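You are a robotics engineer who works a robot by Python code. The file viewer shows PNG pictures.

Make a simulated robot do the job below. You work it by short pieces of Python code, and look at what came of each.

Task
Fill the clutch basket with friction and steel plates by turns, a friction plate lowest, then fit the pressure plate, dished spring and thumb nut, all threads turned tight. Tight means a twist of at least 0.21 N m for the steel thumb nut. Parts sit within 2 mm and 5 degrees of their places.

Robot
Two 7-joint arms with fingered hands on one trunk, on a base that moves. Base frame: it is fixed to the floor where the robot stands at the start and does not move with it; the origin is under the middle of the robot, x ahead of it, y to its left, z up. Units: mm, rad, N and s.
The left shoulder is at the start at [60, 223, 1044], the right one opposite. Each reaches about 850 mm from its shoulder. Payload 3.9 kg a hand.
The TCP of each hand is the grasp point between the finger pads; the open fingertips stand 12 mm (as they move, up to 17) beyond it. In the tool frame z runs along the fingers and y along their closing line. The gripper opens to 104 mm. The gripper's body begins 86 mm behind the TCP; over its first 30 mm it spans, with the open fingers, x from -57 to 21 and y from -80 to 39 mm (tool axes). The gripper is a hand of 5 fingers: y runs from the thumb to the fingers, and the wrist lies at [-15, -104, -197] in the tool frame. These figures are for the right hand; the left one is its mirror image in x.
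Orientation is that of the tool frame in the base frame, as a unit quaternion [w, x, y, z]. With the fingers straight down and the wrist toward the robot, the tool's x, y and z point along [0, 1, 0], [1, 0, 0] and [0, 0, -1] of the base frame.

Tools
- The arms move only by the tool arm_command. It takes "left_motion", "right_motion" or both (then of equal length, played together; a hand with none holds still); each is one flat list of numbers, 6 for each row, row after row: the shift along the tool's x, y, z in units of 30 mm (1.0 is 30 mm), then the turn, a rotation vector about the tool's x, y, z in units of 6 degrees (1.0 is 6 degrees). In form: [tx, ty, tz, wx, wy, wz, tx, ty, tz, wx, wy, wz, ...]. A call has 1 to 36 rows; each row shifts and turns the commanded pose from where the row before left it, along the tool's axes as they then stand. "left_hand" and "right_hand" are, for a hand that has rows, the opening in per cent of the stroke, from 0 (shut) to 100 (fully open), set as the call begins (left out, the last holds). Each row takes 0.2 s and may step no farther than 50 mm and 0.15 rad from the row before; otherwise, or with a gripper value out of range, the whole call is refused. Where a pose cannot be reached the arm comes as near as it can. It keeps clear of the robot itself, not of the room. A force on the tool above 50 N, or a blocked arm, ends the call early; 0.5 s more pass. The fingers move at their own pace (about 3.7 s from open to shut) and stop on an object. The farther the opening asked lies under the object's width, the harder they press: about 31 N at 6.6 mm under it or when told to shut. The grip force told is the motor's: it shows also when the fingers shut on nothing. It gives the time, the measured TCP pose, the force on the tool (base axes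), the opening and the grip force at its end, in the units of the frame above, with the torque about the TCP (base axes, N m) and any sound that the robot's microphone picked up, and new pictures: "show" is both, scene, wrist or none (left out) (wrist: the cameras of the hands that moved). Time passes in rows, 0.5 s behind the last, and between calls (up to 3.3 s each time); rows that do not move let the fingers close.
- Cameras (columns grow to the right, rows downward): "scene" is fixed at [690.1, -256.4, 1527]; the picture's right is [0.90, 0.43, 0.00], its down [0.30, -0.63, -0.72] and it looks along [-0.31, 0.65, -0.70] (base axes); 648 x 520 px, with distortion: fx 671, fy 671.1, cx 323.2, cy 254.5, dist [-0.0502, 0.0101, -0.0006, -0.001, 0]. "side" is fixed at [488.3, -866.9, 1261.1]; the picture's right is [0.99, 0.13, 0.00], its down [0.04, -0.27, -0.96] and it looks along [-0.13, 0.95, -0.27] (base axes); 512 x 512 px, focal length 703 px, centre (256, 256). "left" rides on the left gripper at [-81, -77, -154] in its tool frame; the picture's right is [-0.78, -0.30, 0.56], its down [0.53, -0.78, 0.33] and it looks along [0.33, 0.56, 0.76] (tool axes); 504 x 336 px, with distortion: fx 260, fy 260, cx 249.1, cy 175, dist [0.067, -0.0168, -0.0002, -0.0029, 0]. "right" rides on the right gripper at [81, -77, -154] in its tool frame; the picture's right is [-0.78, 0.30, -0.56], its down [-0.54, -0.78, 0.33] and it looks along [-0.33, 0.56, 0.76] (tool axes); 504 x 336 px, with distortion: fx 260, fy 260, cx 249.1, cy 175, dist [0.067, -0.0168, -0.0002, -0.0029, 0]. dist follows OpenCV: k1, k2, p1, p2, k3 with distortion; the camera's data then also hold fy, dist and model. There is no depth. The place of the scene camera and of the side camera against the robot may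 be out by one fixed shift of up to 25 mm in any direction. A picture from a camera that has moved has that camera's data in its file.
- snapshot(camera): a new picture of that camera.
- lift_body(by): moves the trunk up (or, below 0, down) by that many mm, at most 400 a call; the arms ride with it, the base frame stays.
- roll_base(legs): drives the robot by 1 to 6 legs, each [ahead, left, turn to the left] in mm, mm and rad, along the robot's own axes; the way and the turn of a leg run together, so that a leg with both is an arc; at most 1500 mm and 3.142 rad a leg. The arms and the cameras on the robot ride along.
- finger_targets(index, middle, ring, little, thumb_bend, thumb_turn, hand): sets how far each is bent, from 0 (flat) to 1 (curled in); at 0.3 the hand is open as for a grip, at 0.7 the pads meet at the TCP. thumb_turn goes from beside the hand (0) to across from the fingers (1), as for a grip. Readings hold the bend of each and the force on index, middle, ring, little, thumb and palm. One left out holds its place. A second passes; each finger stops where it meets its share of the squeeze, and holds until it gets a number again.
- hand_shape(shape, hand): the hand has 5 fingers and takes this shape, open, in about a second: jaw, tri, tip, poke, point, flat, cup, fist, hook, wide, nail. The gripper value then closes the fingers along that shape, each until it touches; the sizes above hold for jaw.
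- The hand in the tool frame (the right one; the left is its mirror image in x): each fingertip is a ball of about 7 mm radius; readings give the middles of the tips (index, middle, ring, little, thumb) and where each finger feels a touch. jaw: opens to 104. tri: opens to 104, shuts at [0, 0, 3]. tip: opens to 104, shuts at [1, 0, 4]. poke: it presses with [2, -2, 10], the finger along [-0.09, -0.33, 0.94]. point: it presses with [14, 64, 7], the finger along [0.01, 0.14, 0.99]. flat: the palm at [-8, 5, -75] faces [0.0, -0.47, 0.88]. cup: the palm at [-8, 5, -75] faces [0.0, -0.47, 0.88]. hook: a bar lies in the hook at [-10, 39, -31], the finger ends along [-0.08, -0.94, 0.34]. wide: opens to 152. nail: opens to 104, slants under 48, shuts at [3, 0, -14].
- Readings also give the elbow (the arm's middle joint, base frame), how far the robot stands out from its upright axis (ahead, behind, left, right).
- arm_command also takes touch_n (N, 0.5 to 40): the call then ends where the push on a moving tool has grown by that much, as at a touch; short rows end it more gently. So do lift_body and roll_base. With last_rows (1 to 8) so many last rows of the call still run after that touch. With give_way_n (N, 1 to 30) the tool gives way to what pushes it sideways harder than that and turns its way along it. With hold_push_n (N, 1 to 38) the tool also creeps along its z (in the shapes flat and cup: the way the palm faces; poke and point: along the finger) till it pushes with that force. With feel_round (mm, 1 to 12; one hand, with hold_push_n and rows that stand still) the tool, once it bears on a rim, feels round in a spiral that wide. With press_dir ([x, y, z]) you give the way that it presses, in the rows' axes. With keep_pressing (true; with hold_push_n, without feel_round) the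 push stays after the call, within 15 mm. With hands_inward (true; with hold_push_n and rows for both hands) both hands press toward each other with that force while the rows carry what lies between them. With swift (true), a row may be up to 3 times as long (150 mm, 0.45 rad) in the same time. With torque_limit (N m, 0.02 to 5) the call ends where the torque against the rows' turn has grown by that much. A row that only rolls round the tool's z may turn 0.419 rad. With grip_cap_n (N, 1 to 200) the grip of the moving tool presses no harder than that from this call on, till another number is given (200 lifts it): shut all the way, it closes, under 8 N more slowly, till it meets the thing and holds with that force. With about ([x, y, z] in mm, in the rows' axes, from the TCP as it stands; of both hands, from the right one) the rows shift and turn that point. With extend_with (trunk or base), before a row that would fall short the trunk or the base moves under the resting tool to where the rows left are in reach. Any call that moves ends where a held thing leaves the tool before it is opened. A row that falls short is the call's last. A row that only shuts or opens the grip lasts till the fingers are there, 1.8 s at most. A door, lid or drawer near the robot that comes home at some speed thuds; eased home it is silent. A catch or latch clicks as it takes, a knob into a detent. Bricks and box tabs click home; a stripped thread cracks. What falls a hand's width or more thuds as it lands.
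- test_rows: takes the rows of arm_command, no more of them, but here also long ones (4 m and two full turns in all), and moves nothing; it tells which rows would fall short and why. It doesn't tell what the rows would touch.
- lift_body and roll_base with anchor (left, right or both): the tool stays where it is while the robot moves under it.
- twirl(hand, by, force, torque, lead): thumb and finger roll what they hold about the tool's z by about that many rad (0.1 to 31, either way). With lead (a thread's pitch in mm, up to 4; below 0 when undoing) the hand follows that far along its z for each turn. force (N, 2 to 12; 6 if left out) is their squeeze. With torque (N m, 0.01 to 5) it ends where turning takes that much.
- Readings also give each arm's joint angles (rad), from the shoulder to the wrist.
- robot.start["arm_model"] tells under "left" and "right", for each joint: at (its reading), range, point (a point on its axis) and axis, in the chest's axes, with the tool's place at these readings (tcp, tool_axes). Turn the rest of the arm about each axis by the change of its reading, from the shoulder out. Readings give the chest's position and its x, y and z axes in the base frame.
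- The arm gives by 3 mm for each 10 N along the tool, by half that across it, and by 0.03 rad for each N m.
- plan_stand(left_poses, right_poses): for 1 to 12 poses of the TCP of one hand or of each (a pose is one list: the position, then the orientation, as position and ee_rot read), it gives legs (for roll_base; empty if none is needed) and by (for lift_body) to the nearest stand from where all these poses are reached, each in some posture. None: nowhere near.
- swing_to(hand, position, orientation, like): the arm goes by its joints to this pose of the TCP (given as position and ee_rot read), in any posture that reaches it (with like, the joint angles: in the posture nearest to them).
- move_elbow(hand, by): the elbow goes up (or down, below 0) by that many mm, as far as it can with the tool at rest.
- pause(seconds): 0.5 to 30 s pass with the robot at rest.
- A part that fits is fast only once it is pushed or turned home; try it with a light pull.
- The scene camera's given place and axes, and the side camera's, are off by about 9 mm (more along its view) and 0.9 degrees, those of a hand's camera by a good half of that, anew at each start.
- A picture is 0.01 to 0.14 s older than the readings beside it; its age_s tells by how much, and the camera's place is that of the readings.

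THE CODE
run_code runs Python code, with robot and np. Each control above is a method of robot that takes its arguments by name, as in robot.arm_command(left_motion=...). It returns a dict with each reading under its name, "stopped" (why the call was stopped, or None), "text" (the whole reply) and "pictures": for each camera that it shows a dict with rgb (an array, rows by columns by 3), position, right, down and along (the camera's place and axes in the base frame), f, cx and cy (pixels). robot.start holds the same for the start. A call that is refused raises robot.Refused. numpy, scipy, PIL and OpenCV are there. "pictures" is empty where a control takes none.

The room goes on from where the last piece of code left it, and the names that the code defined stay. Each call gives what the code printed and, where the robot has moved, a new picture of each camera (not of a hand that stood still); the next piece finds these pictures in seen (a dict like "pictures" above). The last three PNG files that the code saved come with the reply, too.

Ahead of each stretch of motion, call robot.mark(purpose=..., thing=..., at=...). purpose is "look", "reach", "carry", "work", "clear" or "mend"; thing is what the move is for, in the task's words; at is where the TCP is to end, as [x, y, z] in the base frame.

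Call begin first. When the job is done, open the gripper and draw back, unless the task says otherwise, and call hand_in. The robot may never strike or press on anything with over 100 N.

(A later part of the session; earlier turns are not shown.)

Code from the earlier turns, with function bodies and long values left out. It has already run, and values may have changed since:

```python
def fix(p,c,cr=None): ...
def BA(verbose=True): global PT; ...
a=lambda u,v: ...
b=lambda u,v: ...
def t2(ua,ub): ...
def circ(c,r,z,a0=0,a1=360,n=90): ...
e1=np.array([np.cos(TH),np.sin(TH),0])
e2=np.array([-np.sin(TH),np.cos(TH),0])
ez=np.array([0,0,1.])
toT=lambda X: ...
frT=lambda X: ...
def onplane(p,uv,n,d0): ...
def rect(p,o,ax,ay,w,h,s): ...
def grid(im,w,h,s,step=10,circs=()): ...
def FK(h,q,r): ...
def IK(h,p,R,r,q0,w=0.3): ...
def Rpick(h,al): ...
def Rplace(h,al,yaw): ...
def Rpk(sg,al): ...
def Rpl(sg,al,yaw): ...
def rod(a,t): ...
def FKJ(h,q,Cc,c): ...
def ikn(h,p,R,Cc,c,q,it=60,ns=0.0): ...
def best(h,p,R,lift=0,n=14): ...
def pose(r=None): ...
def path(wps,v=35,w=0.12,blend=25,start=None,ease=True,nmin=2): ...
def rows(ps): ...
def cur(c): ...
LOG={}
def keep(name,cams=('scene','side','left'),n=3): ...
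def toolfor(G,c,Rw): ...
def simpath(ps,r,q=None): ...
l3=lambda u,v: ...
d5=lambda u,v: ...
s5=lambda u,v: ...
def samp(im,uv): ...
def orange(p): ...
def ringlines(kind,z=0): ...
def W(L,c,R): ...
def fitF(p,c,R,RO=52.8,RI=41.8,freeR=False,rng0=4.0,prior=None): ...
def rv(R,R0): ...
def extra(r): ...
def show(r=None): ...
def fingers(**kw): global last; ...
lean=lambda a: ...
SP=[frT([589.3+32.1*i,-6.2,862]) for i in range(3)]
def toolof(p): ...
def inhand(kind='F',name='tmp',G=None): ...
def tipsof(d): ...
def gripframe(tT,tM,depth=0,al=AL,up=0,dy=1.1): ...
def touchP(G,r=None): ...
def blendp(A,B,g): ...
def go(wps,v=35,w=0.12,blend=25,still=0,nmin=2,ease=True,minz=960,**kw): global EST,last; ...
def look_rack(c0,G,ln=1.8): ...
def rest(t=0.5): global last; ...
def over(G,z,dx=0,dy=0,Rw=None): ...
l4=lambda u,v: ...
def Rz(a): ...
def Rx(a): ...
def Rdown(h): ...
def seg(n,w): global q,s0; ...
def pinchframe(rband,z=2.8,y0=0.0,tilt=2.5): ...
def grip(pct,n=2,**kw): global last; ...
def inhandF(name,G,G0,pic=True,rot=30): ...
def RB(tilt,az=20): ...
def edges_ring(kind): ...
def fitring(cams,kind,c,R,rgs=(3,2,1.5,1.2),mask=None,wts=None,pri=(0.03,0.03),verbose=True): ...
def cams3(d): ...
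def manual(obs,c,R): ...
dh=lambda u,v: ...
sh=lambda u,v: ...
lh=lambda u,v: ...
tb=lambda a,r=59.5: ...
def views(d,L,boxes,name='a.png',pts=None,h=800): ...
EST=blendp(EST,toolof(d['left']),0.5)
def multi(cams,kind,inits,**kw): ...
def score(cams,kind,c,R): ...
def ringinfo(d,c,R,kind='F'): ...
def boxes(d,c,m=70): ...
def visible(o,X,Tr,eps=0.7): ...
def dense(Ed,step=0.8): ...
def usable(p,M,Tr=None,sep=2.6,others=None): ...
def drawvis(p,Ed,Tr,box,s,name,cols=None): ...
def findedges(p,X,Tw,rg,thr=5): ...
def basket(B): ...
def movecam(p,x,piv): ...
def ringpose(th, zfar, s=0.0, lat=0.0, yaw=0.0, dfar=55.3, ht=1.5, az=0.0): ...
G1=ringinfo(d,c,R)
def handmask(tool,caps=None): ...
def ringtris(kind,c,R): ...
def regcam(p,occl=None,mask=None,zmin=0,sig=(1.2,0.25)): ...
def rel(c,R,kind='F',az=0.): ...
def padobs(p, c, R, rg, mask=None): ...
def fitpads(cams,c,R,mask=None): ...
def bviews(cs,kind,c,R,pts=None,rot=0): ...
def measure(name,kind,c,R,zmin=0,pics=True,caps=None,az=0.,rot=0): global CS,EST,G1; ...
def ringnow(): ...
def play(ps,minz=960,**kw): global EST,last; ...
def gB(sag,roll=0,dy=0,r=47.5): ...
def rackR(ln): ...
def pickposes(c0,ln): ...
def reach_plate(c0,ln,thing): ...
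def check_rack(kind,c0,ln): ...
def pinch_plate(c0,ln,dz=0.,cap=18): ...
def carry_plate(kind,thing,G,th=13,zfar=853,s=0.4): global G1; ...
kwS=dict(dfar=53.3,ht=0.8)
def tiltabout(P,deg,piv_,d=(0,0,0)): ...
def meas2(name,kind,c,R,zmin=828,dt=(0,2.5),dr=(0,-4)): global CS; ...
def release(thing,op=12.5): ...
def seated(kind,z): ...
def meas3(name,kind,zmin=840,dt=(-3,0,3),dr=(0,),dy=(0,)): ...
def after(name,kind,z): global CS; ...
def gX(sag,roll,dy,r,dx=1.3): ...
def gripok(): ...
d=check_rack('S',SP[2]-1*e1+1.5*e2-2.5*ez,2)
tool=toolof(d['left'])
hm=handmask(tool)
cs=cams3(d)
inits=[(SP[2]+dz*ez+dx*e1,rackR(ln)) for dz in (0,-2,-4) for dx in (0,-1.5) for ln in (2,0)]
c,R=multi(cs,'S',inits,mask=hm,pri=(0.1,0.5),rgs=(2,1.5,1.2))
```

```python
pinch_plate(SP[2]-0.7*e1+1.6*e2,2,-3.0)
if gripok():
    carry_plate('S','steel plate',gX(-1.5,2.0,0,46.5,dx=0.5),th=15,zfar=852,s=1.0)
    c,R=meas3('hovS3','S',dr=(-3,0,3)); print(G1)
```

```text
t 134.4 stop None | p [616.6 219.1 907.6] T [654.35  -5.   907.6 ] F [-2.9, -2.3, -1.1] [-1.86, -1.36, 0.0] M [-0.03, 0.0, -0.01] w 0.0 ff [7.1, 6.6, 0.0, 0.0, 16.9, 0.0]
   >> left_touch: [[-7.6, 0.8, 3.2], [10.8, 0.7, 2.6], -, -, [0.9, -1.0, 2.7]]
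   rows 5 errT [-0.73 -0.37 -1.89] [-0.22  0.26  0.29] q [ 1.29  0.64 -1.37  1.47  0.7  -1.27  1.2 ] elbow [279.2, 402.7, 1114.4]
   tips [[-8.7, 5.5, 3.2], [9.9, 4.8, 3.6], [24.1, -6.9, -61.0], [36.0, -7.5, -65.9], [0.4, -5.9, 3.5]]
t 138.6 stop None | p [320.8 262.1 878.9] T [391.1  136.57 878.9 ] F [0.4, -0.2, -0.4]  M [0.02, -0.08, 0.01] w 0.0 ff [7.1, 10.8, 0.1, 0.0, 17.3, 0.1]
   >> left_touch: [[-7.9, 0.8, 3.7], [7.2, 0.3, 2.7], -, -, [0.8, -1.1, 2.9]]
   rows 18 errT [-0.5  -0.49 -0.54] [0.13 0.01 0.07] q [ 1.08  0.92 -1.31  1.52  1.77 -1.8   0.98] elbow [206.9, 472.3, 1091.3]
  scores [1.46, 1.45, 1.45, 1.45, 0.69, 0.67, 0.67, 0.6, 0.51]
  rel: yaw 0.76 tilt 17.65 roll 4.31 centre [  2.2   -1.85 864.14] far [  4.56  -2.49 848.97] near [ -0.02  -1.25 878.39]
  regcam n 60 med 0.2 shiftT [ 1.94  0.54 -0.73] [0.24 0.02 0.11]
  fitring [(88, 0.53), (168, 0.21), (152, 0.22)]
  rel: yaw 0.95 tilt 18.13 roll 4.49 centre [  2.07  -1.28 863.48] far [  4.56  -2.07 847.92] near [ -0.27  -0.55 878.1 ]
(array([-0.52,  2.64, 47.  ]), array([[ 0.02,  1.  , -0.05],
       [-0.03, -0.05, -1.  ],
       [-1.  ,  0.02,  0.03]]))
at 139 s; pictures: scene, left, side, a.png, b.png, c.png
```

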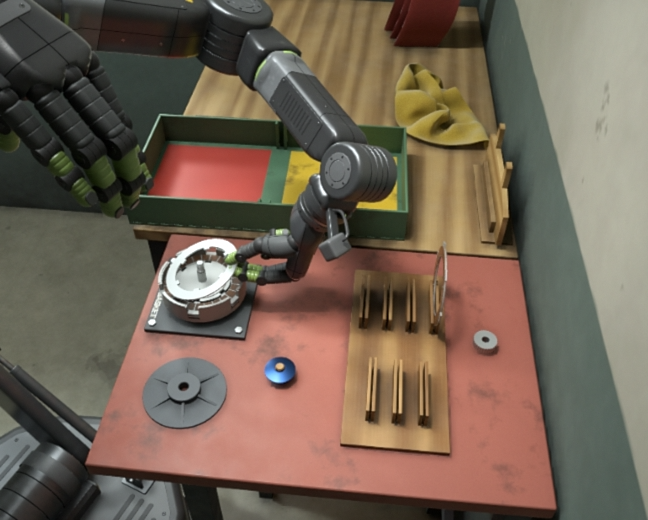

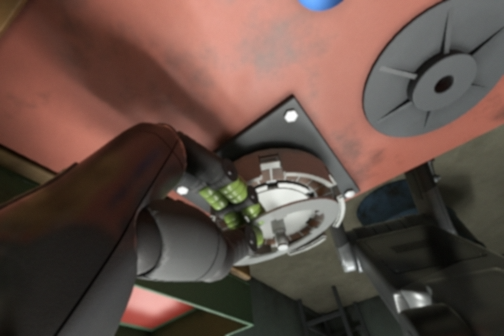

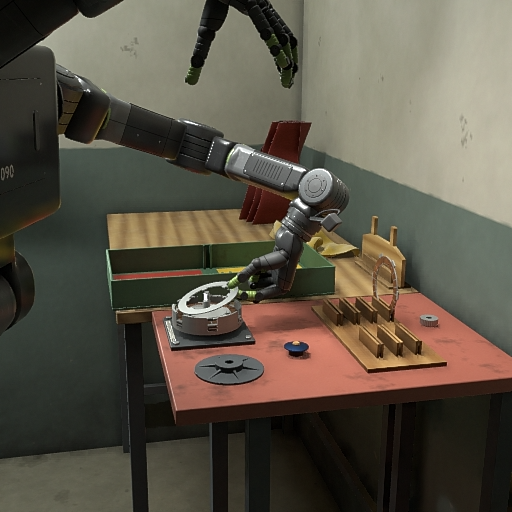

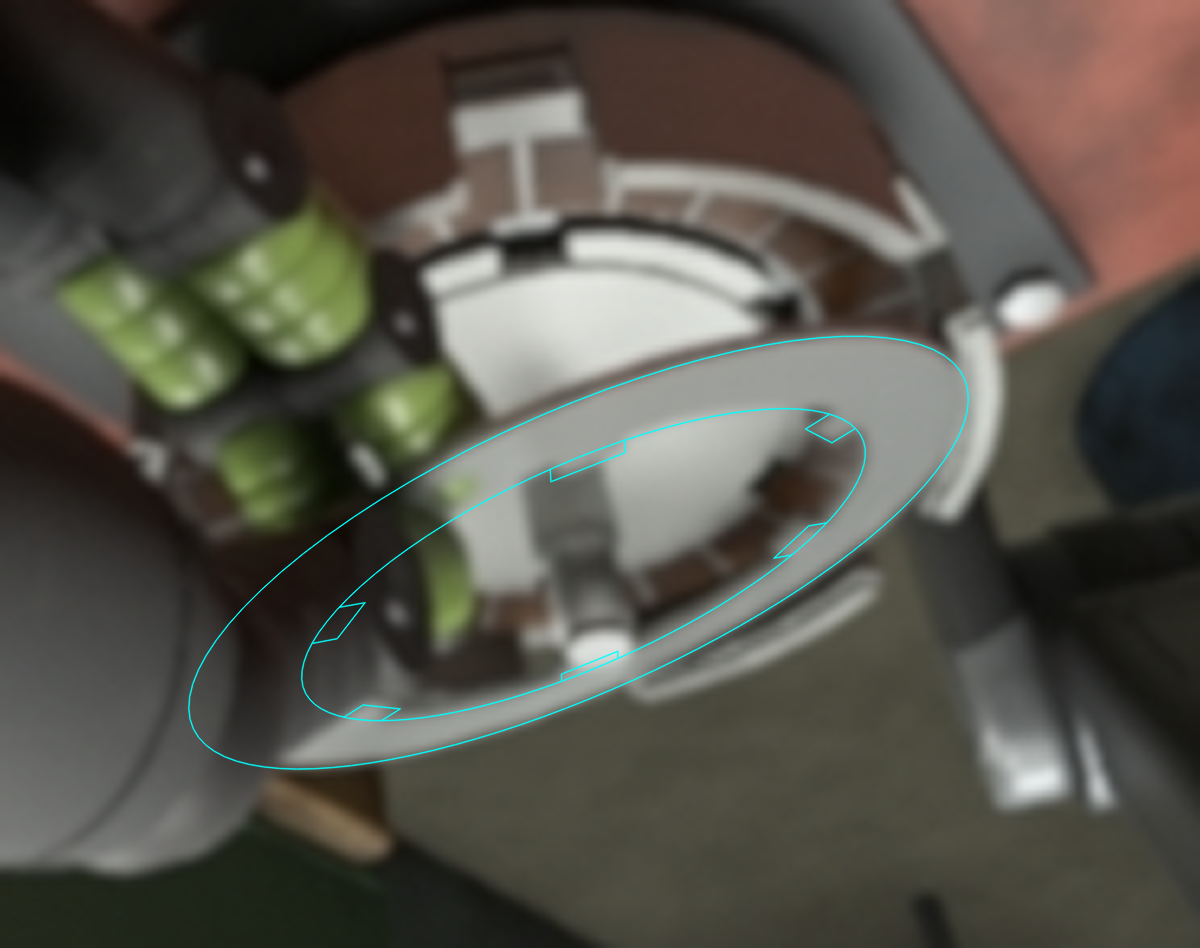

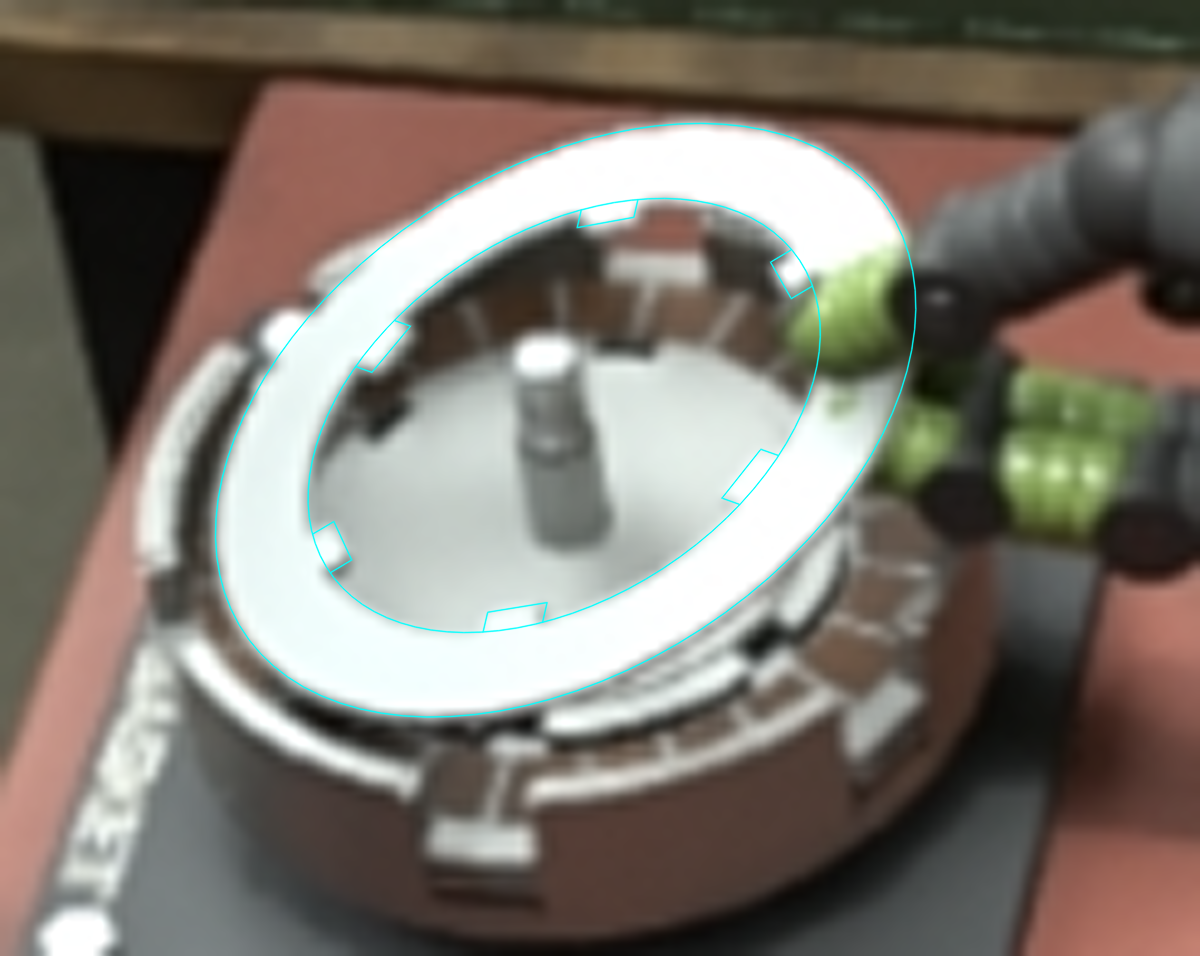

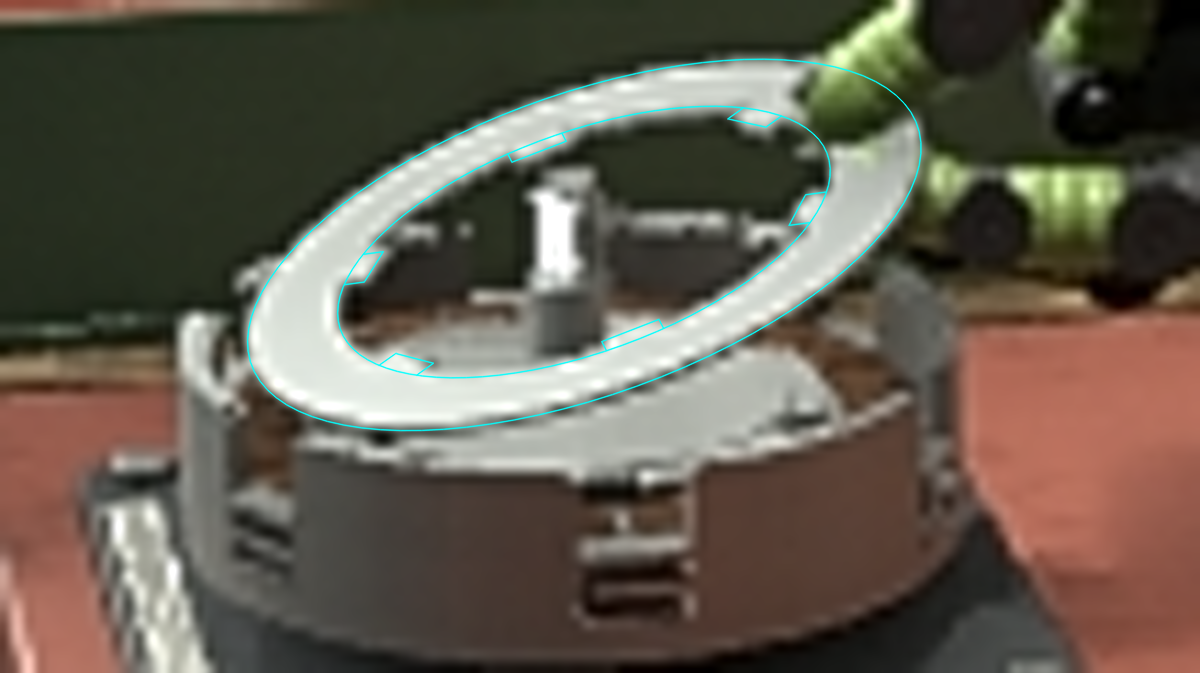

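```python
def rp(*a,roll=0,**k):
    c_,R_=ringpose(*a,**k); return c_,R_@Rx(roll)
go([toolfor(G1,*rp(19.5,843,1.4,lat=0.3,yaw=0.1,roll=2,**kwS)),toolfor(G1,*rp(22.4,835.6,0.9,lat=0.3,yaw=0.1,roll=1,**kwS))],v=3.5,w=0.035,blend=2)
c,R=meas3('dipS3','S',zmin=838,dt=(-4,0),dr=(-2,2))
```

```text
t 140.0 stop None | p [314.6 261.4 876.2] T [385.03 138.04 876.2 ] F [-0.5, 0.5, -0.4]  M [-0.01, 0.0, -0.01] w 0.0 ff [8.0, 8.7, 0.1, 0.1, 16.1, 0.1]
   >> left_touch: [[-8.1, 2.3, 3.1], [8.8, 1.3, 3.1], -, -, [0.9, 0.2, 2.6]]
   rows 6 errT [0.62 0.29 0.42] [0.09 0.05 0.31] q [ 1.06  0.97 -1.29  1.62  1.73 -1.73  0.95] elbow [196.1, 481.8, 1099.8] pred [ 195.  482. 1097.]
  scores [1.36, 1.36, 1.35, 0.93]
  rel: yaw -2.39 tilt 22.55 roll 0.53 centre [ -2.89   1.74 856.55] far [  0.98   3.67 837.38] near [ -6.52  -0.07 874.57]
  regcam n 78 med 0.2 shiftT [ 0.8  -1.04 -0.03] [ 0.08 -0.03  0.18]
  fitring [(84, 0.29), (133, 0.21), (153, 0.2)]
  rel: yaw -2.16 tilt 22.36 roll 0.50 centre [ -2.82   1.81 856.43] far [  0.97   3.55 837.41] near [ -6.38   0.17 874.31]
at 140 s; pictures: scene, left, side, a.png, b.png, c.png
```

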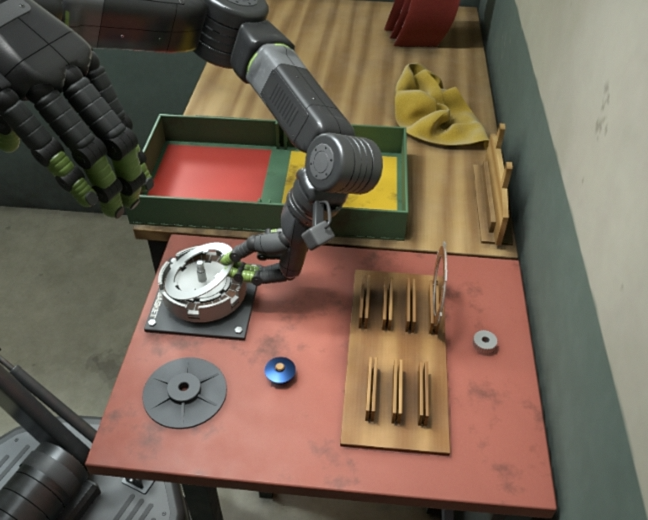

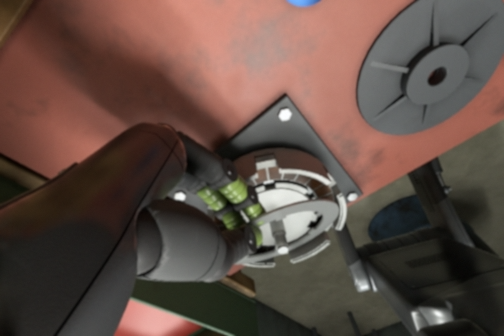

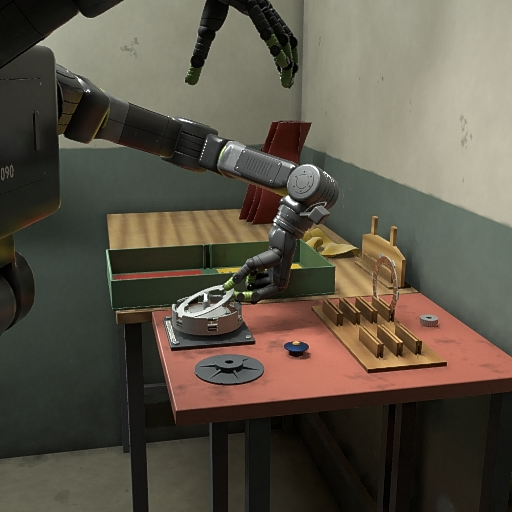

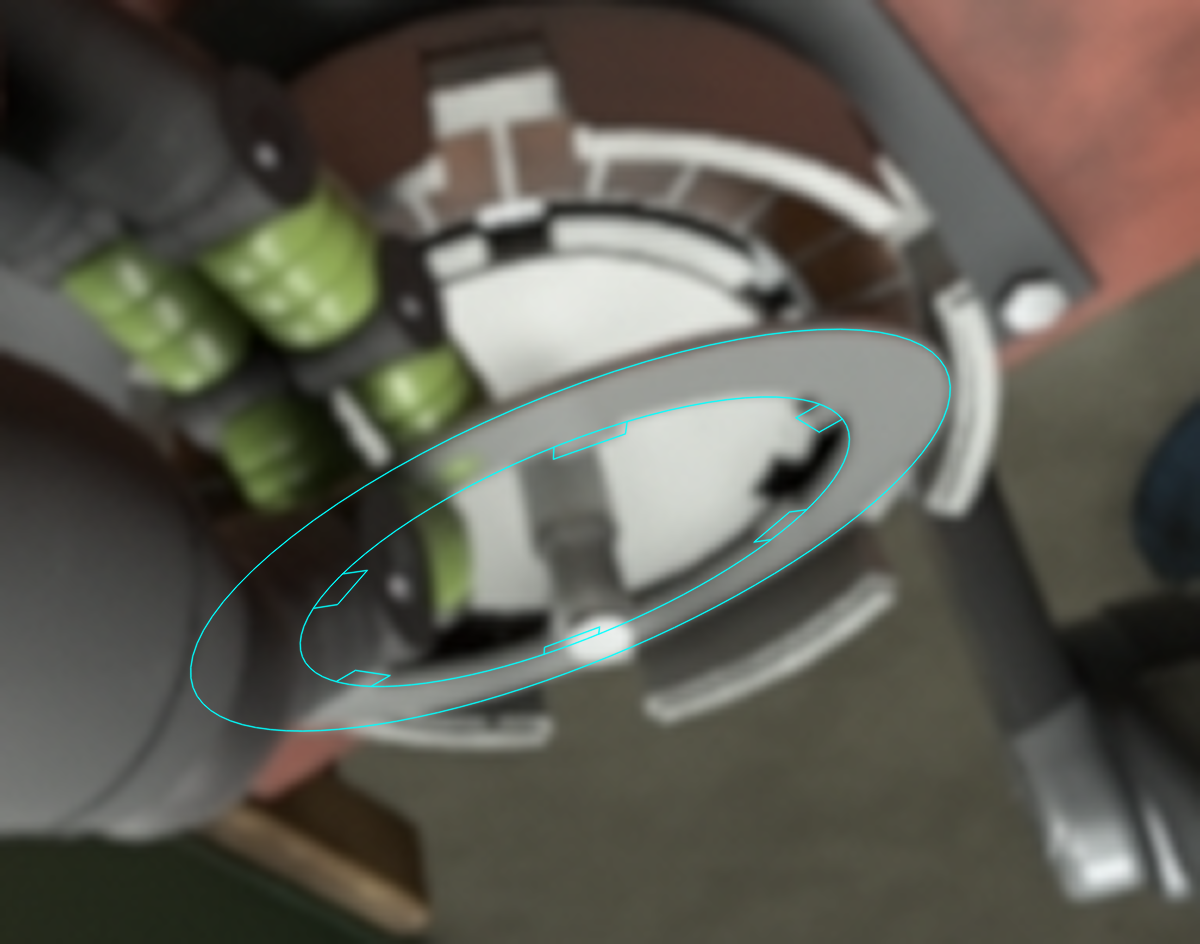

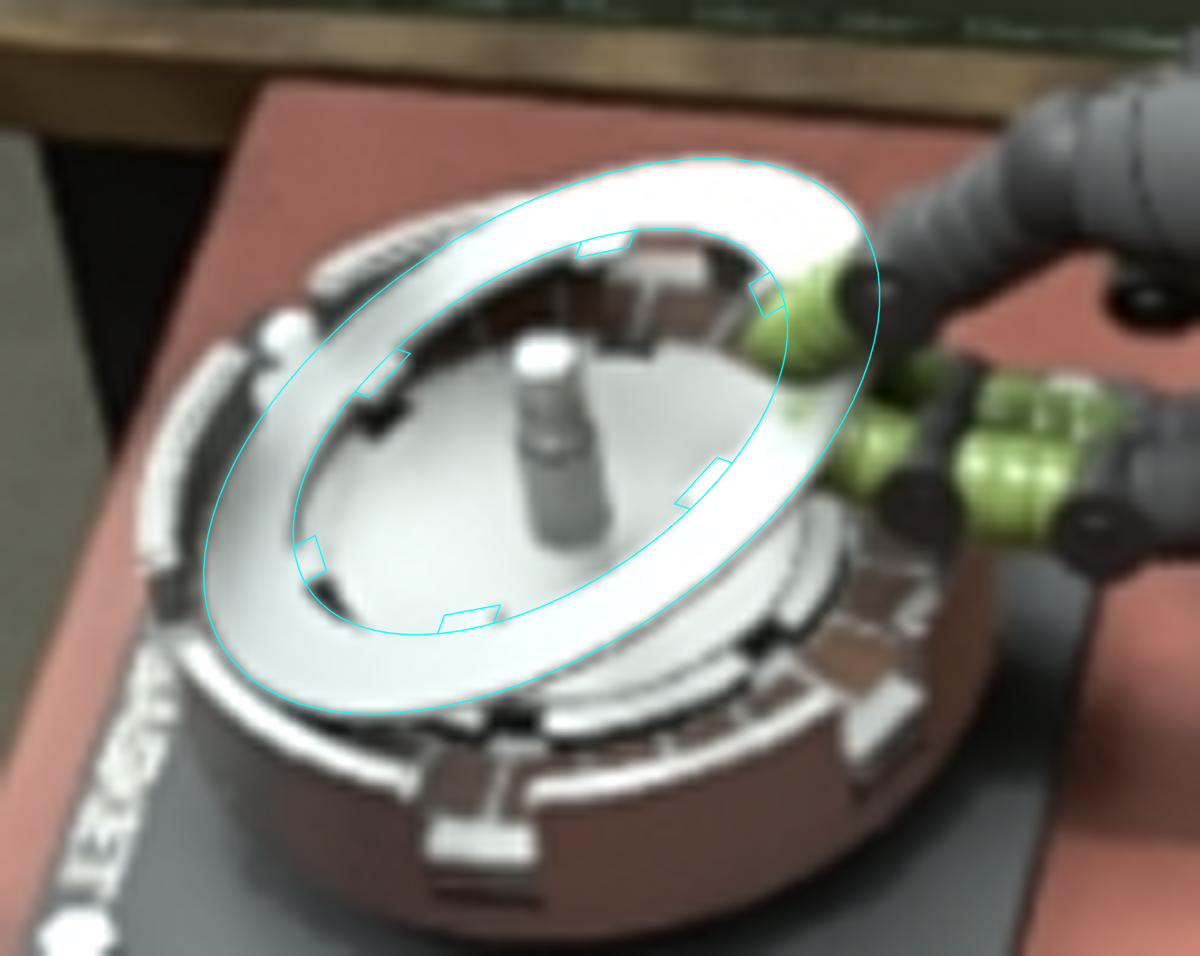

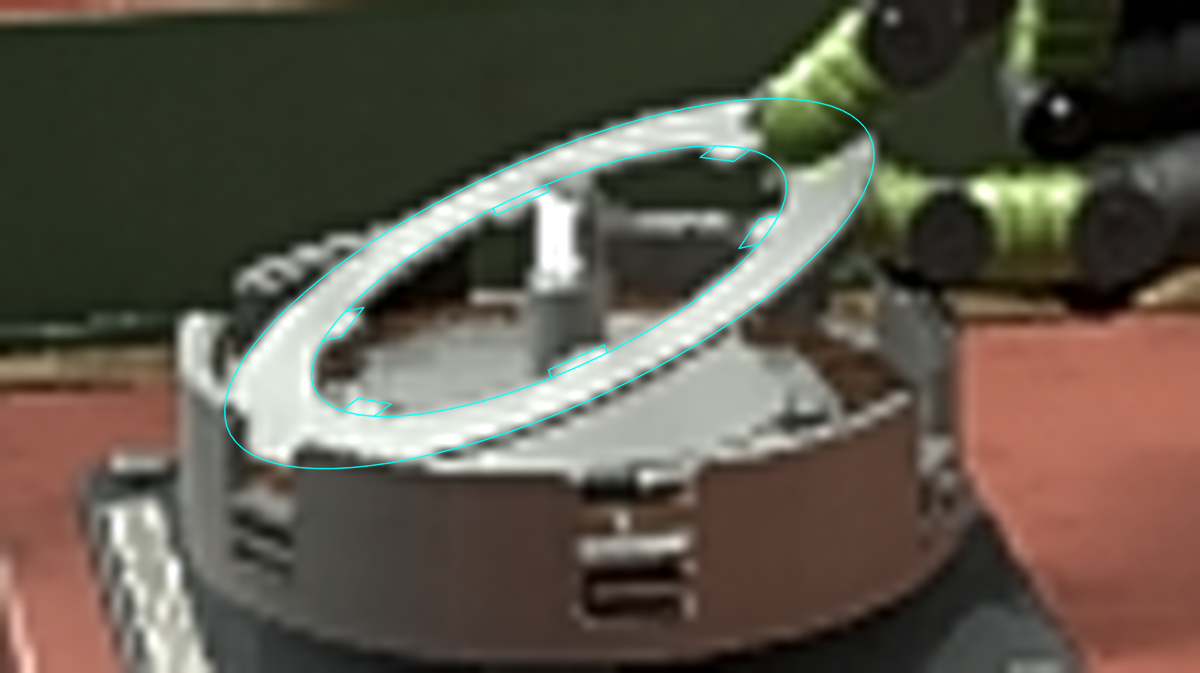

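```python
go([toolfor(G1,*rp(21.7,836.9,1.2,lat=2.6,yaw=-1.6,roll=0.5,**kwS)),toolfor(G1,*rp(21.6,836.8,0.8,lat=0.1,yaw=0.0,roll=0.5,**kwS))],v=2,w=0.025,blend=1)
c,R=meas3('dipS3b','S',zmin=838,dt=(-1,1),dr=(-1,1),dy=(0,1.5))
```

```text
t 140.8 stop None | p [314.  261.6 875.8] T [384.54 138.43 875.8 ] F [0.0, 0.4, 0.3]  M [0.02, -0.02, 0.0] w 0.0 ff [7.9, 8.9, 0.0, 0.0, 16.1, 0.0]
   >> left_touch: [[-8.3, 1.5, 3.2], [8.8, 0.6, 3.1], -, -, [0.7, 0.4, 2.6]]
   rows 2 errT [-0.25  0.39 -0.26] [-0.15 -0.18  0.14] q [ 1.05  0.98 -1.29  1.62  1.75 -1.72  0.98] elbow [190.0, 485.7, 1098.4] pred [ 192.  483. 1097.]
  scores [1.38, 1.38, 1.38, 1.38, 1.38, 1.38, 1.38, 1.38]
  rel: yaw 0.24 tilt 22.63 roll 0.12 centre [ -3.08  -0.56 857.  ] far [  0.77  -0.75 837.76] near [ -6.7   -0.38 875.09]
  regcam n 79 med 0.19 shiftT [ 1.08  0.08 -1.  ] [ 0.09 -0.04  0.03]
  fitring [(82, 0.3), (132, 0.29), (151, 0.23)]
  rel: yaw 0.08 tilt 22.79 roll 0.48 centre [ -3.02  -0.8  856.87] far [  0.89  -0.87 837.5 ] near [ -6.69  -0.74 875.08]
at 141 s; pictures: scene, side, a.png, b.png, c.png
```

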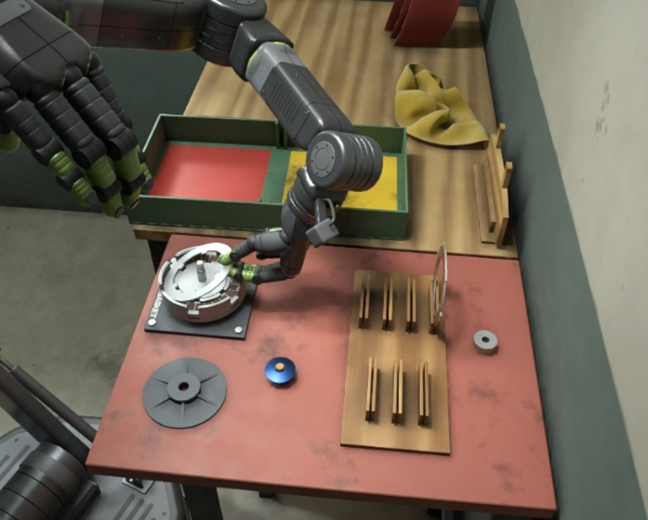

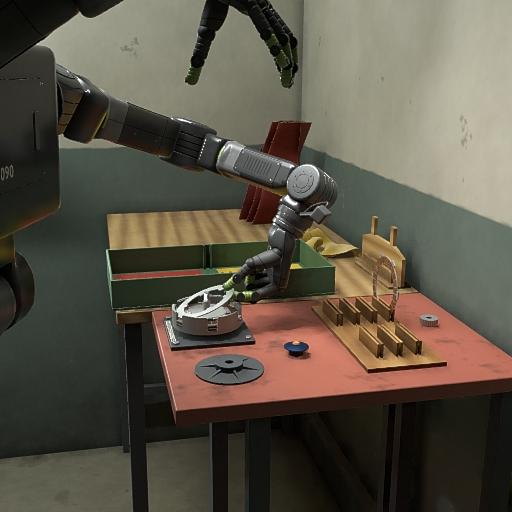

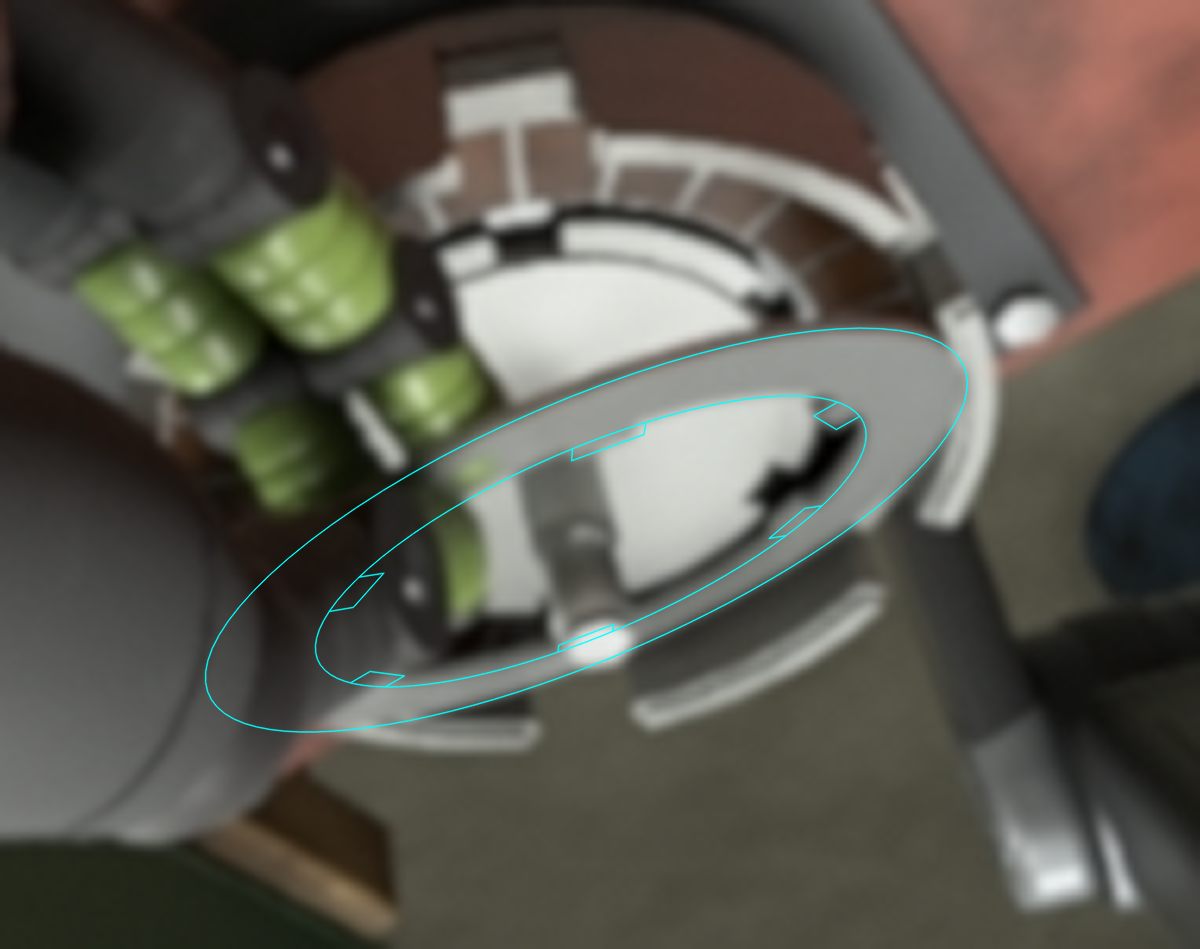

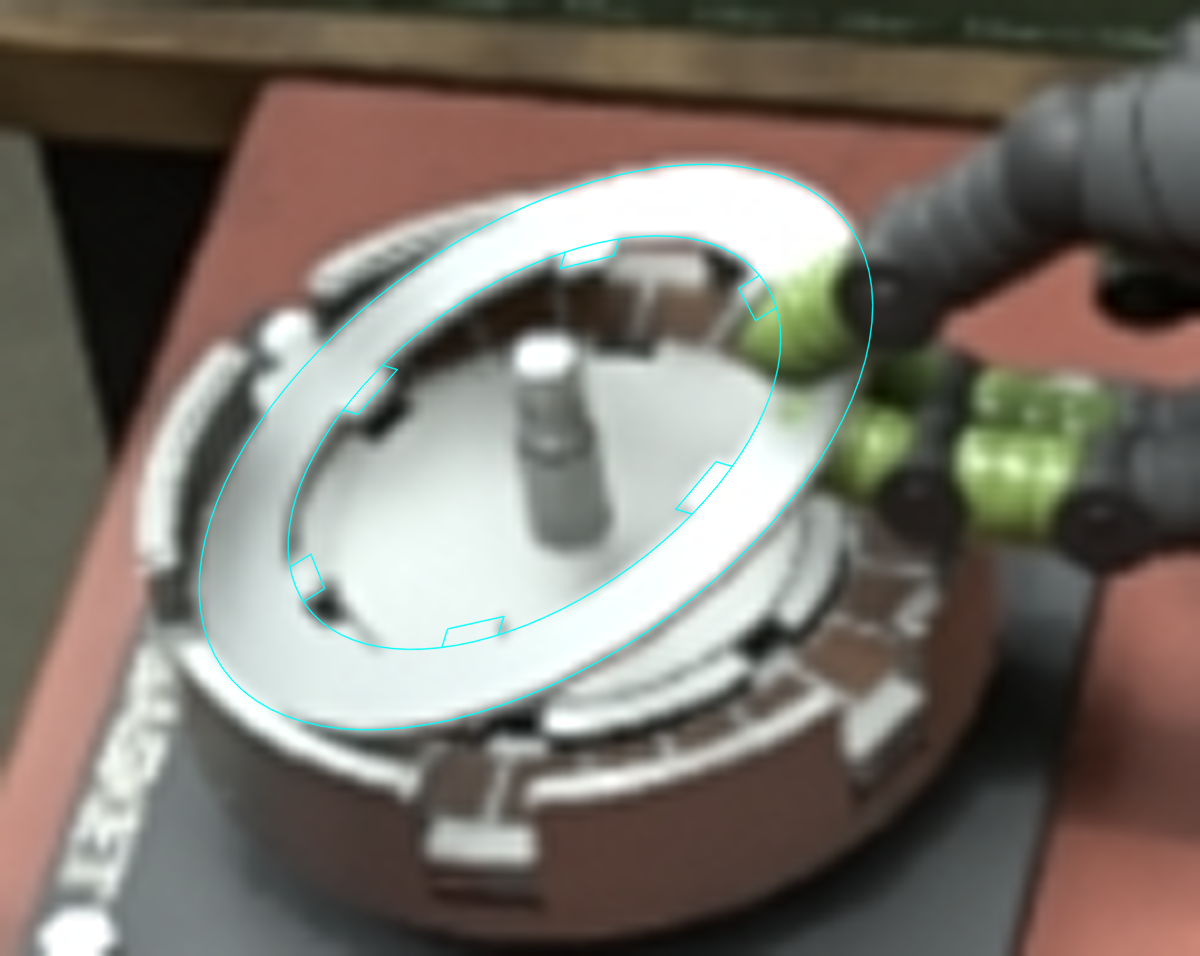

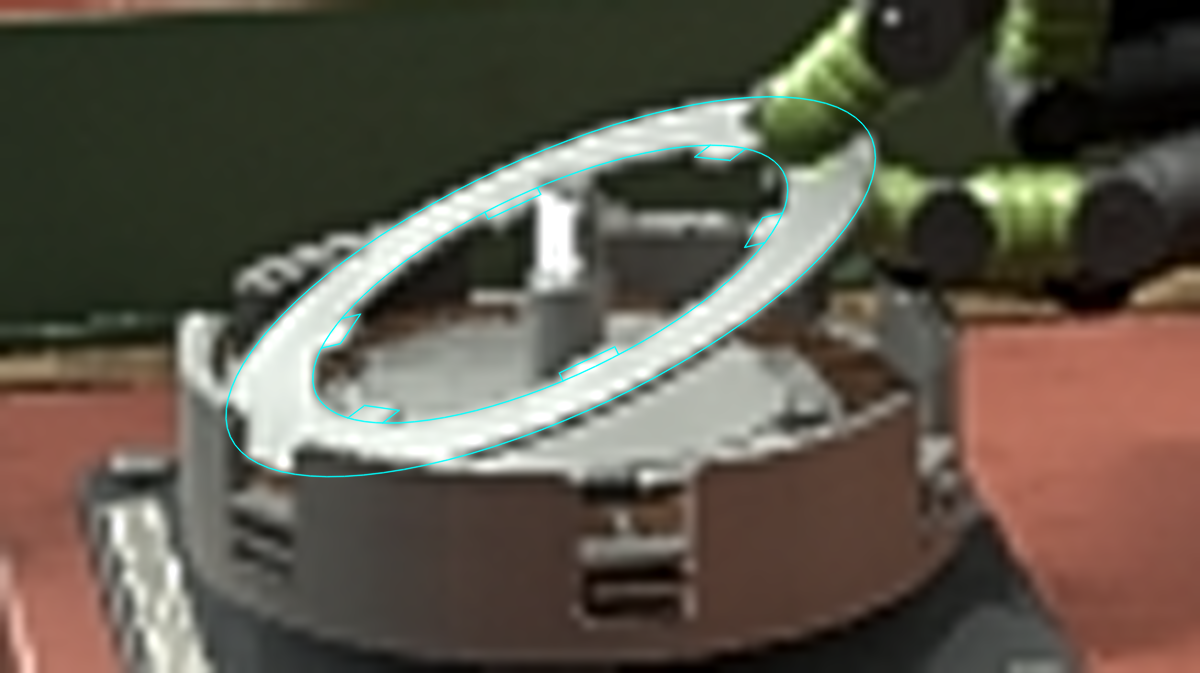

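```python
pin=EST[0]+3*EST[1][:,2]
go([tiltabout(EST,-1.0,pin,(-0.6,0.7,-1.0))],v=2,w=0.025,blend=0)
c,R=meas3('dipS3c','S',zmin=838,dt=(-1,1),dr=(-1,1))
```

```text
t 141.6 stop None | p [314.2 262.  875.3] T [384.86 138.74 875.3 ] F [1.3, 0.3, 3.7]  M [0.07, -0.11, -0.02] w 0.0 ff [7.9, 13.3, 0.0, 0.0, 17.1, 0.0]
   >> left_touch: [[-8.1, 2.7, 3.4], [8.7, 0.8, 2.7], -, -, [0.3, -1.1, 1.5]]
   rows 2 errT [0.73 0.07 0.12] [ 0.2  -0.45  0.11] q [ 1.05  0.97 -1.29  1.6   1.75 -1.73  0.98] elbow [194.4, 484.2, 1096.5] pred [ 193.  482. 1095.]
  scores [1.4, 1.39, 1.39, 1.39]
  rel: yaw -0.06 tilt 22.44 roll 1.43 centre [ -3.1   -0.   856.74] far [  0.69   0.05 837.65] near [ -6.66  -0.04 874.68]
  regcam n 79 med 0.2 shiftT [-0.74 -0.35 -0.79] [ 0.13 -0.18  0.15]
  fitring [(84, 0.3), (145, 0.28), (157, 0.19)]
  rel: yaw -0.09 tilt 22.38 roll 1.57 centre [ -3.08   0.22 856.51] far [  0.68   0.29 837.48] near [ -6.62   0.16 874.41]
at 142 s; pictures: scene, side, a.png, b.png, c.png
```

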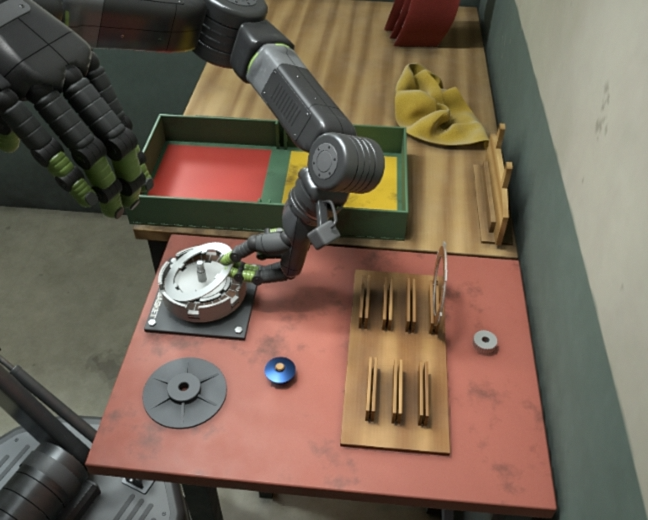

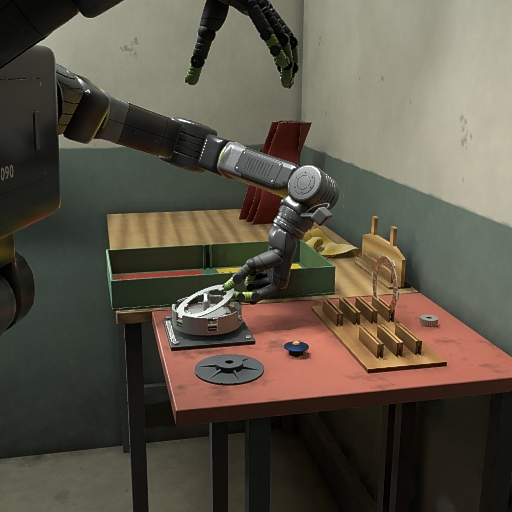

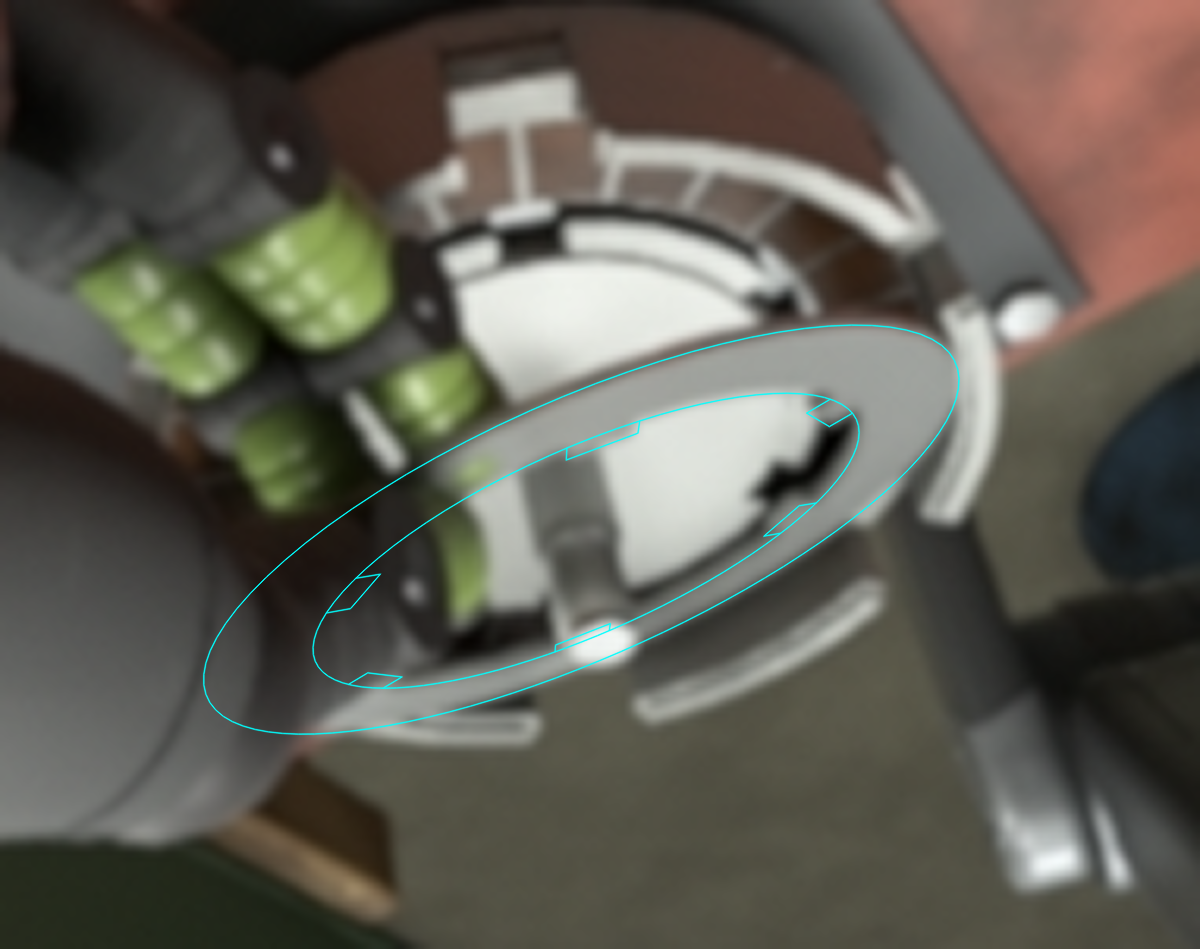

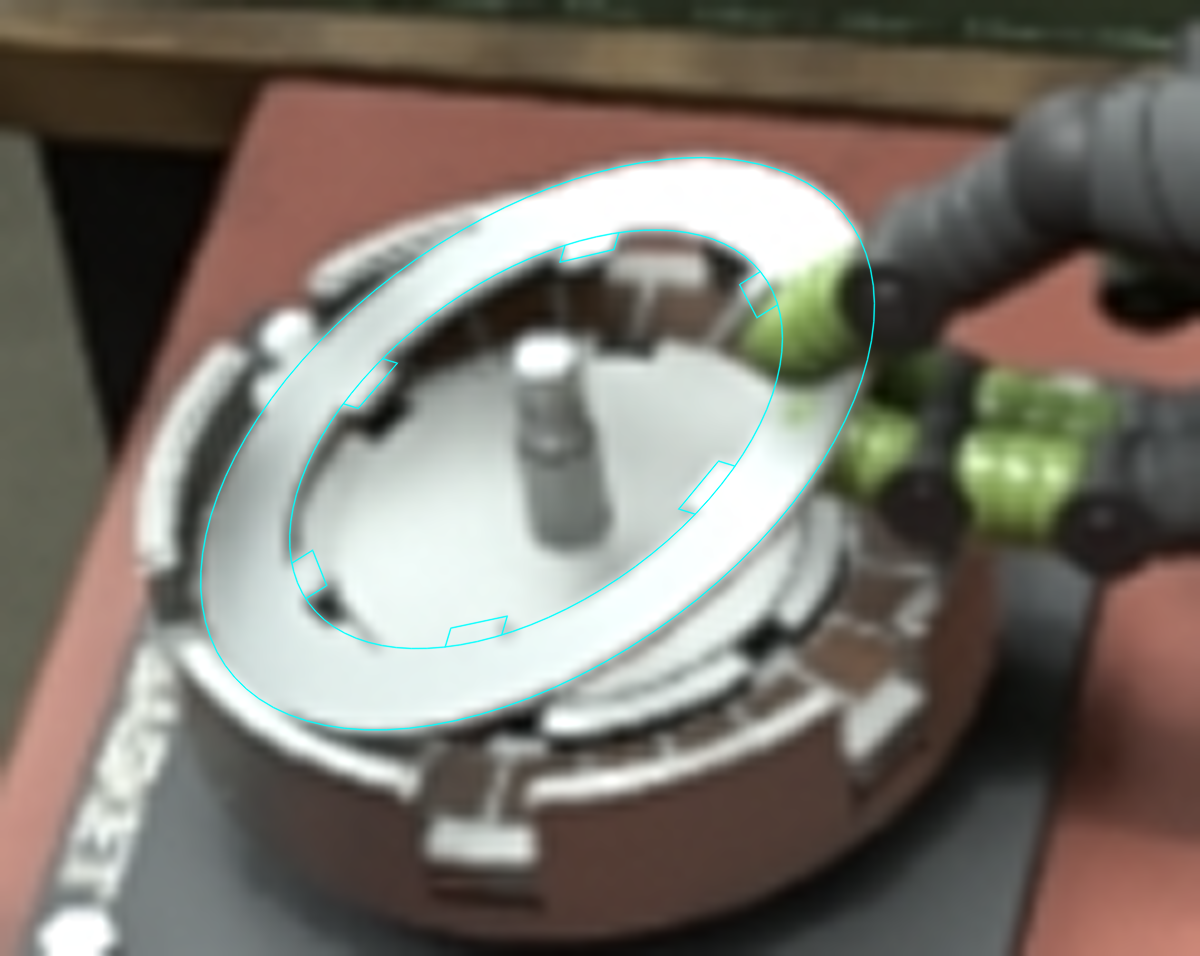

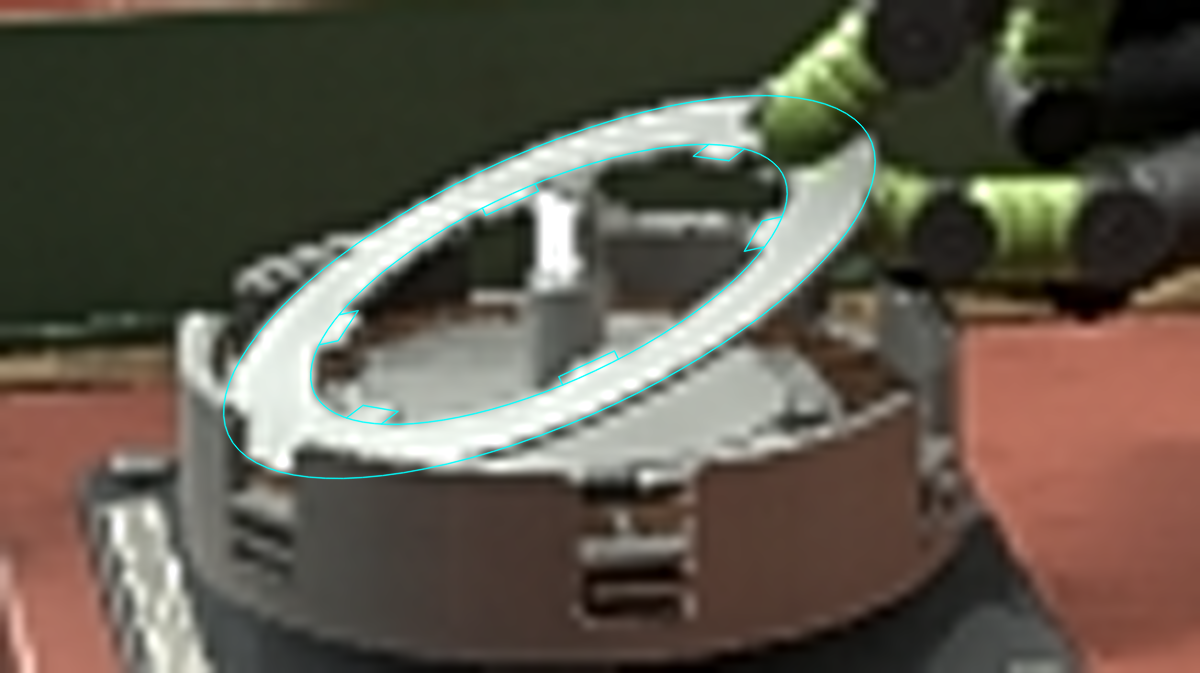

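```python
release('steel plate')
hm=after('S3rel','S',837.4)
```

```text
t 145.1 stop None | p [340.2 271.5 879.3] T [412.54 138.77 879.3 ] F [0.2, 0.4, 0.3]  M [0.01, -0.01, -0.01] w 15.3 ff [0.1, 0.1, 0.0, 0.1, 0.0, 0.1]
   rows 11 errT [-0.36  0.23 -0.9 ] [-0.02 -0.04  0.15] q [ 1.09  0.92 -1.28  1.48  1.74 -1.78  0.91] elbow [206.9, 472.4, 1098.5]
  regcam n 62 med 0.13 shiftT [-0.3 -0.7 -0.5] [ 0.12 -0.19  0.08]
at 145 s; pictures: scene, left, side, a.png, b.png, c.png
```

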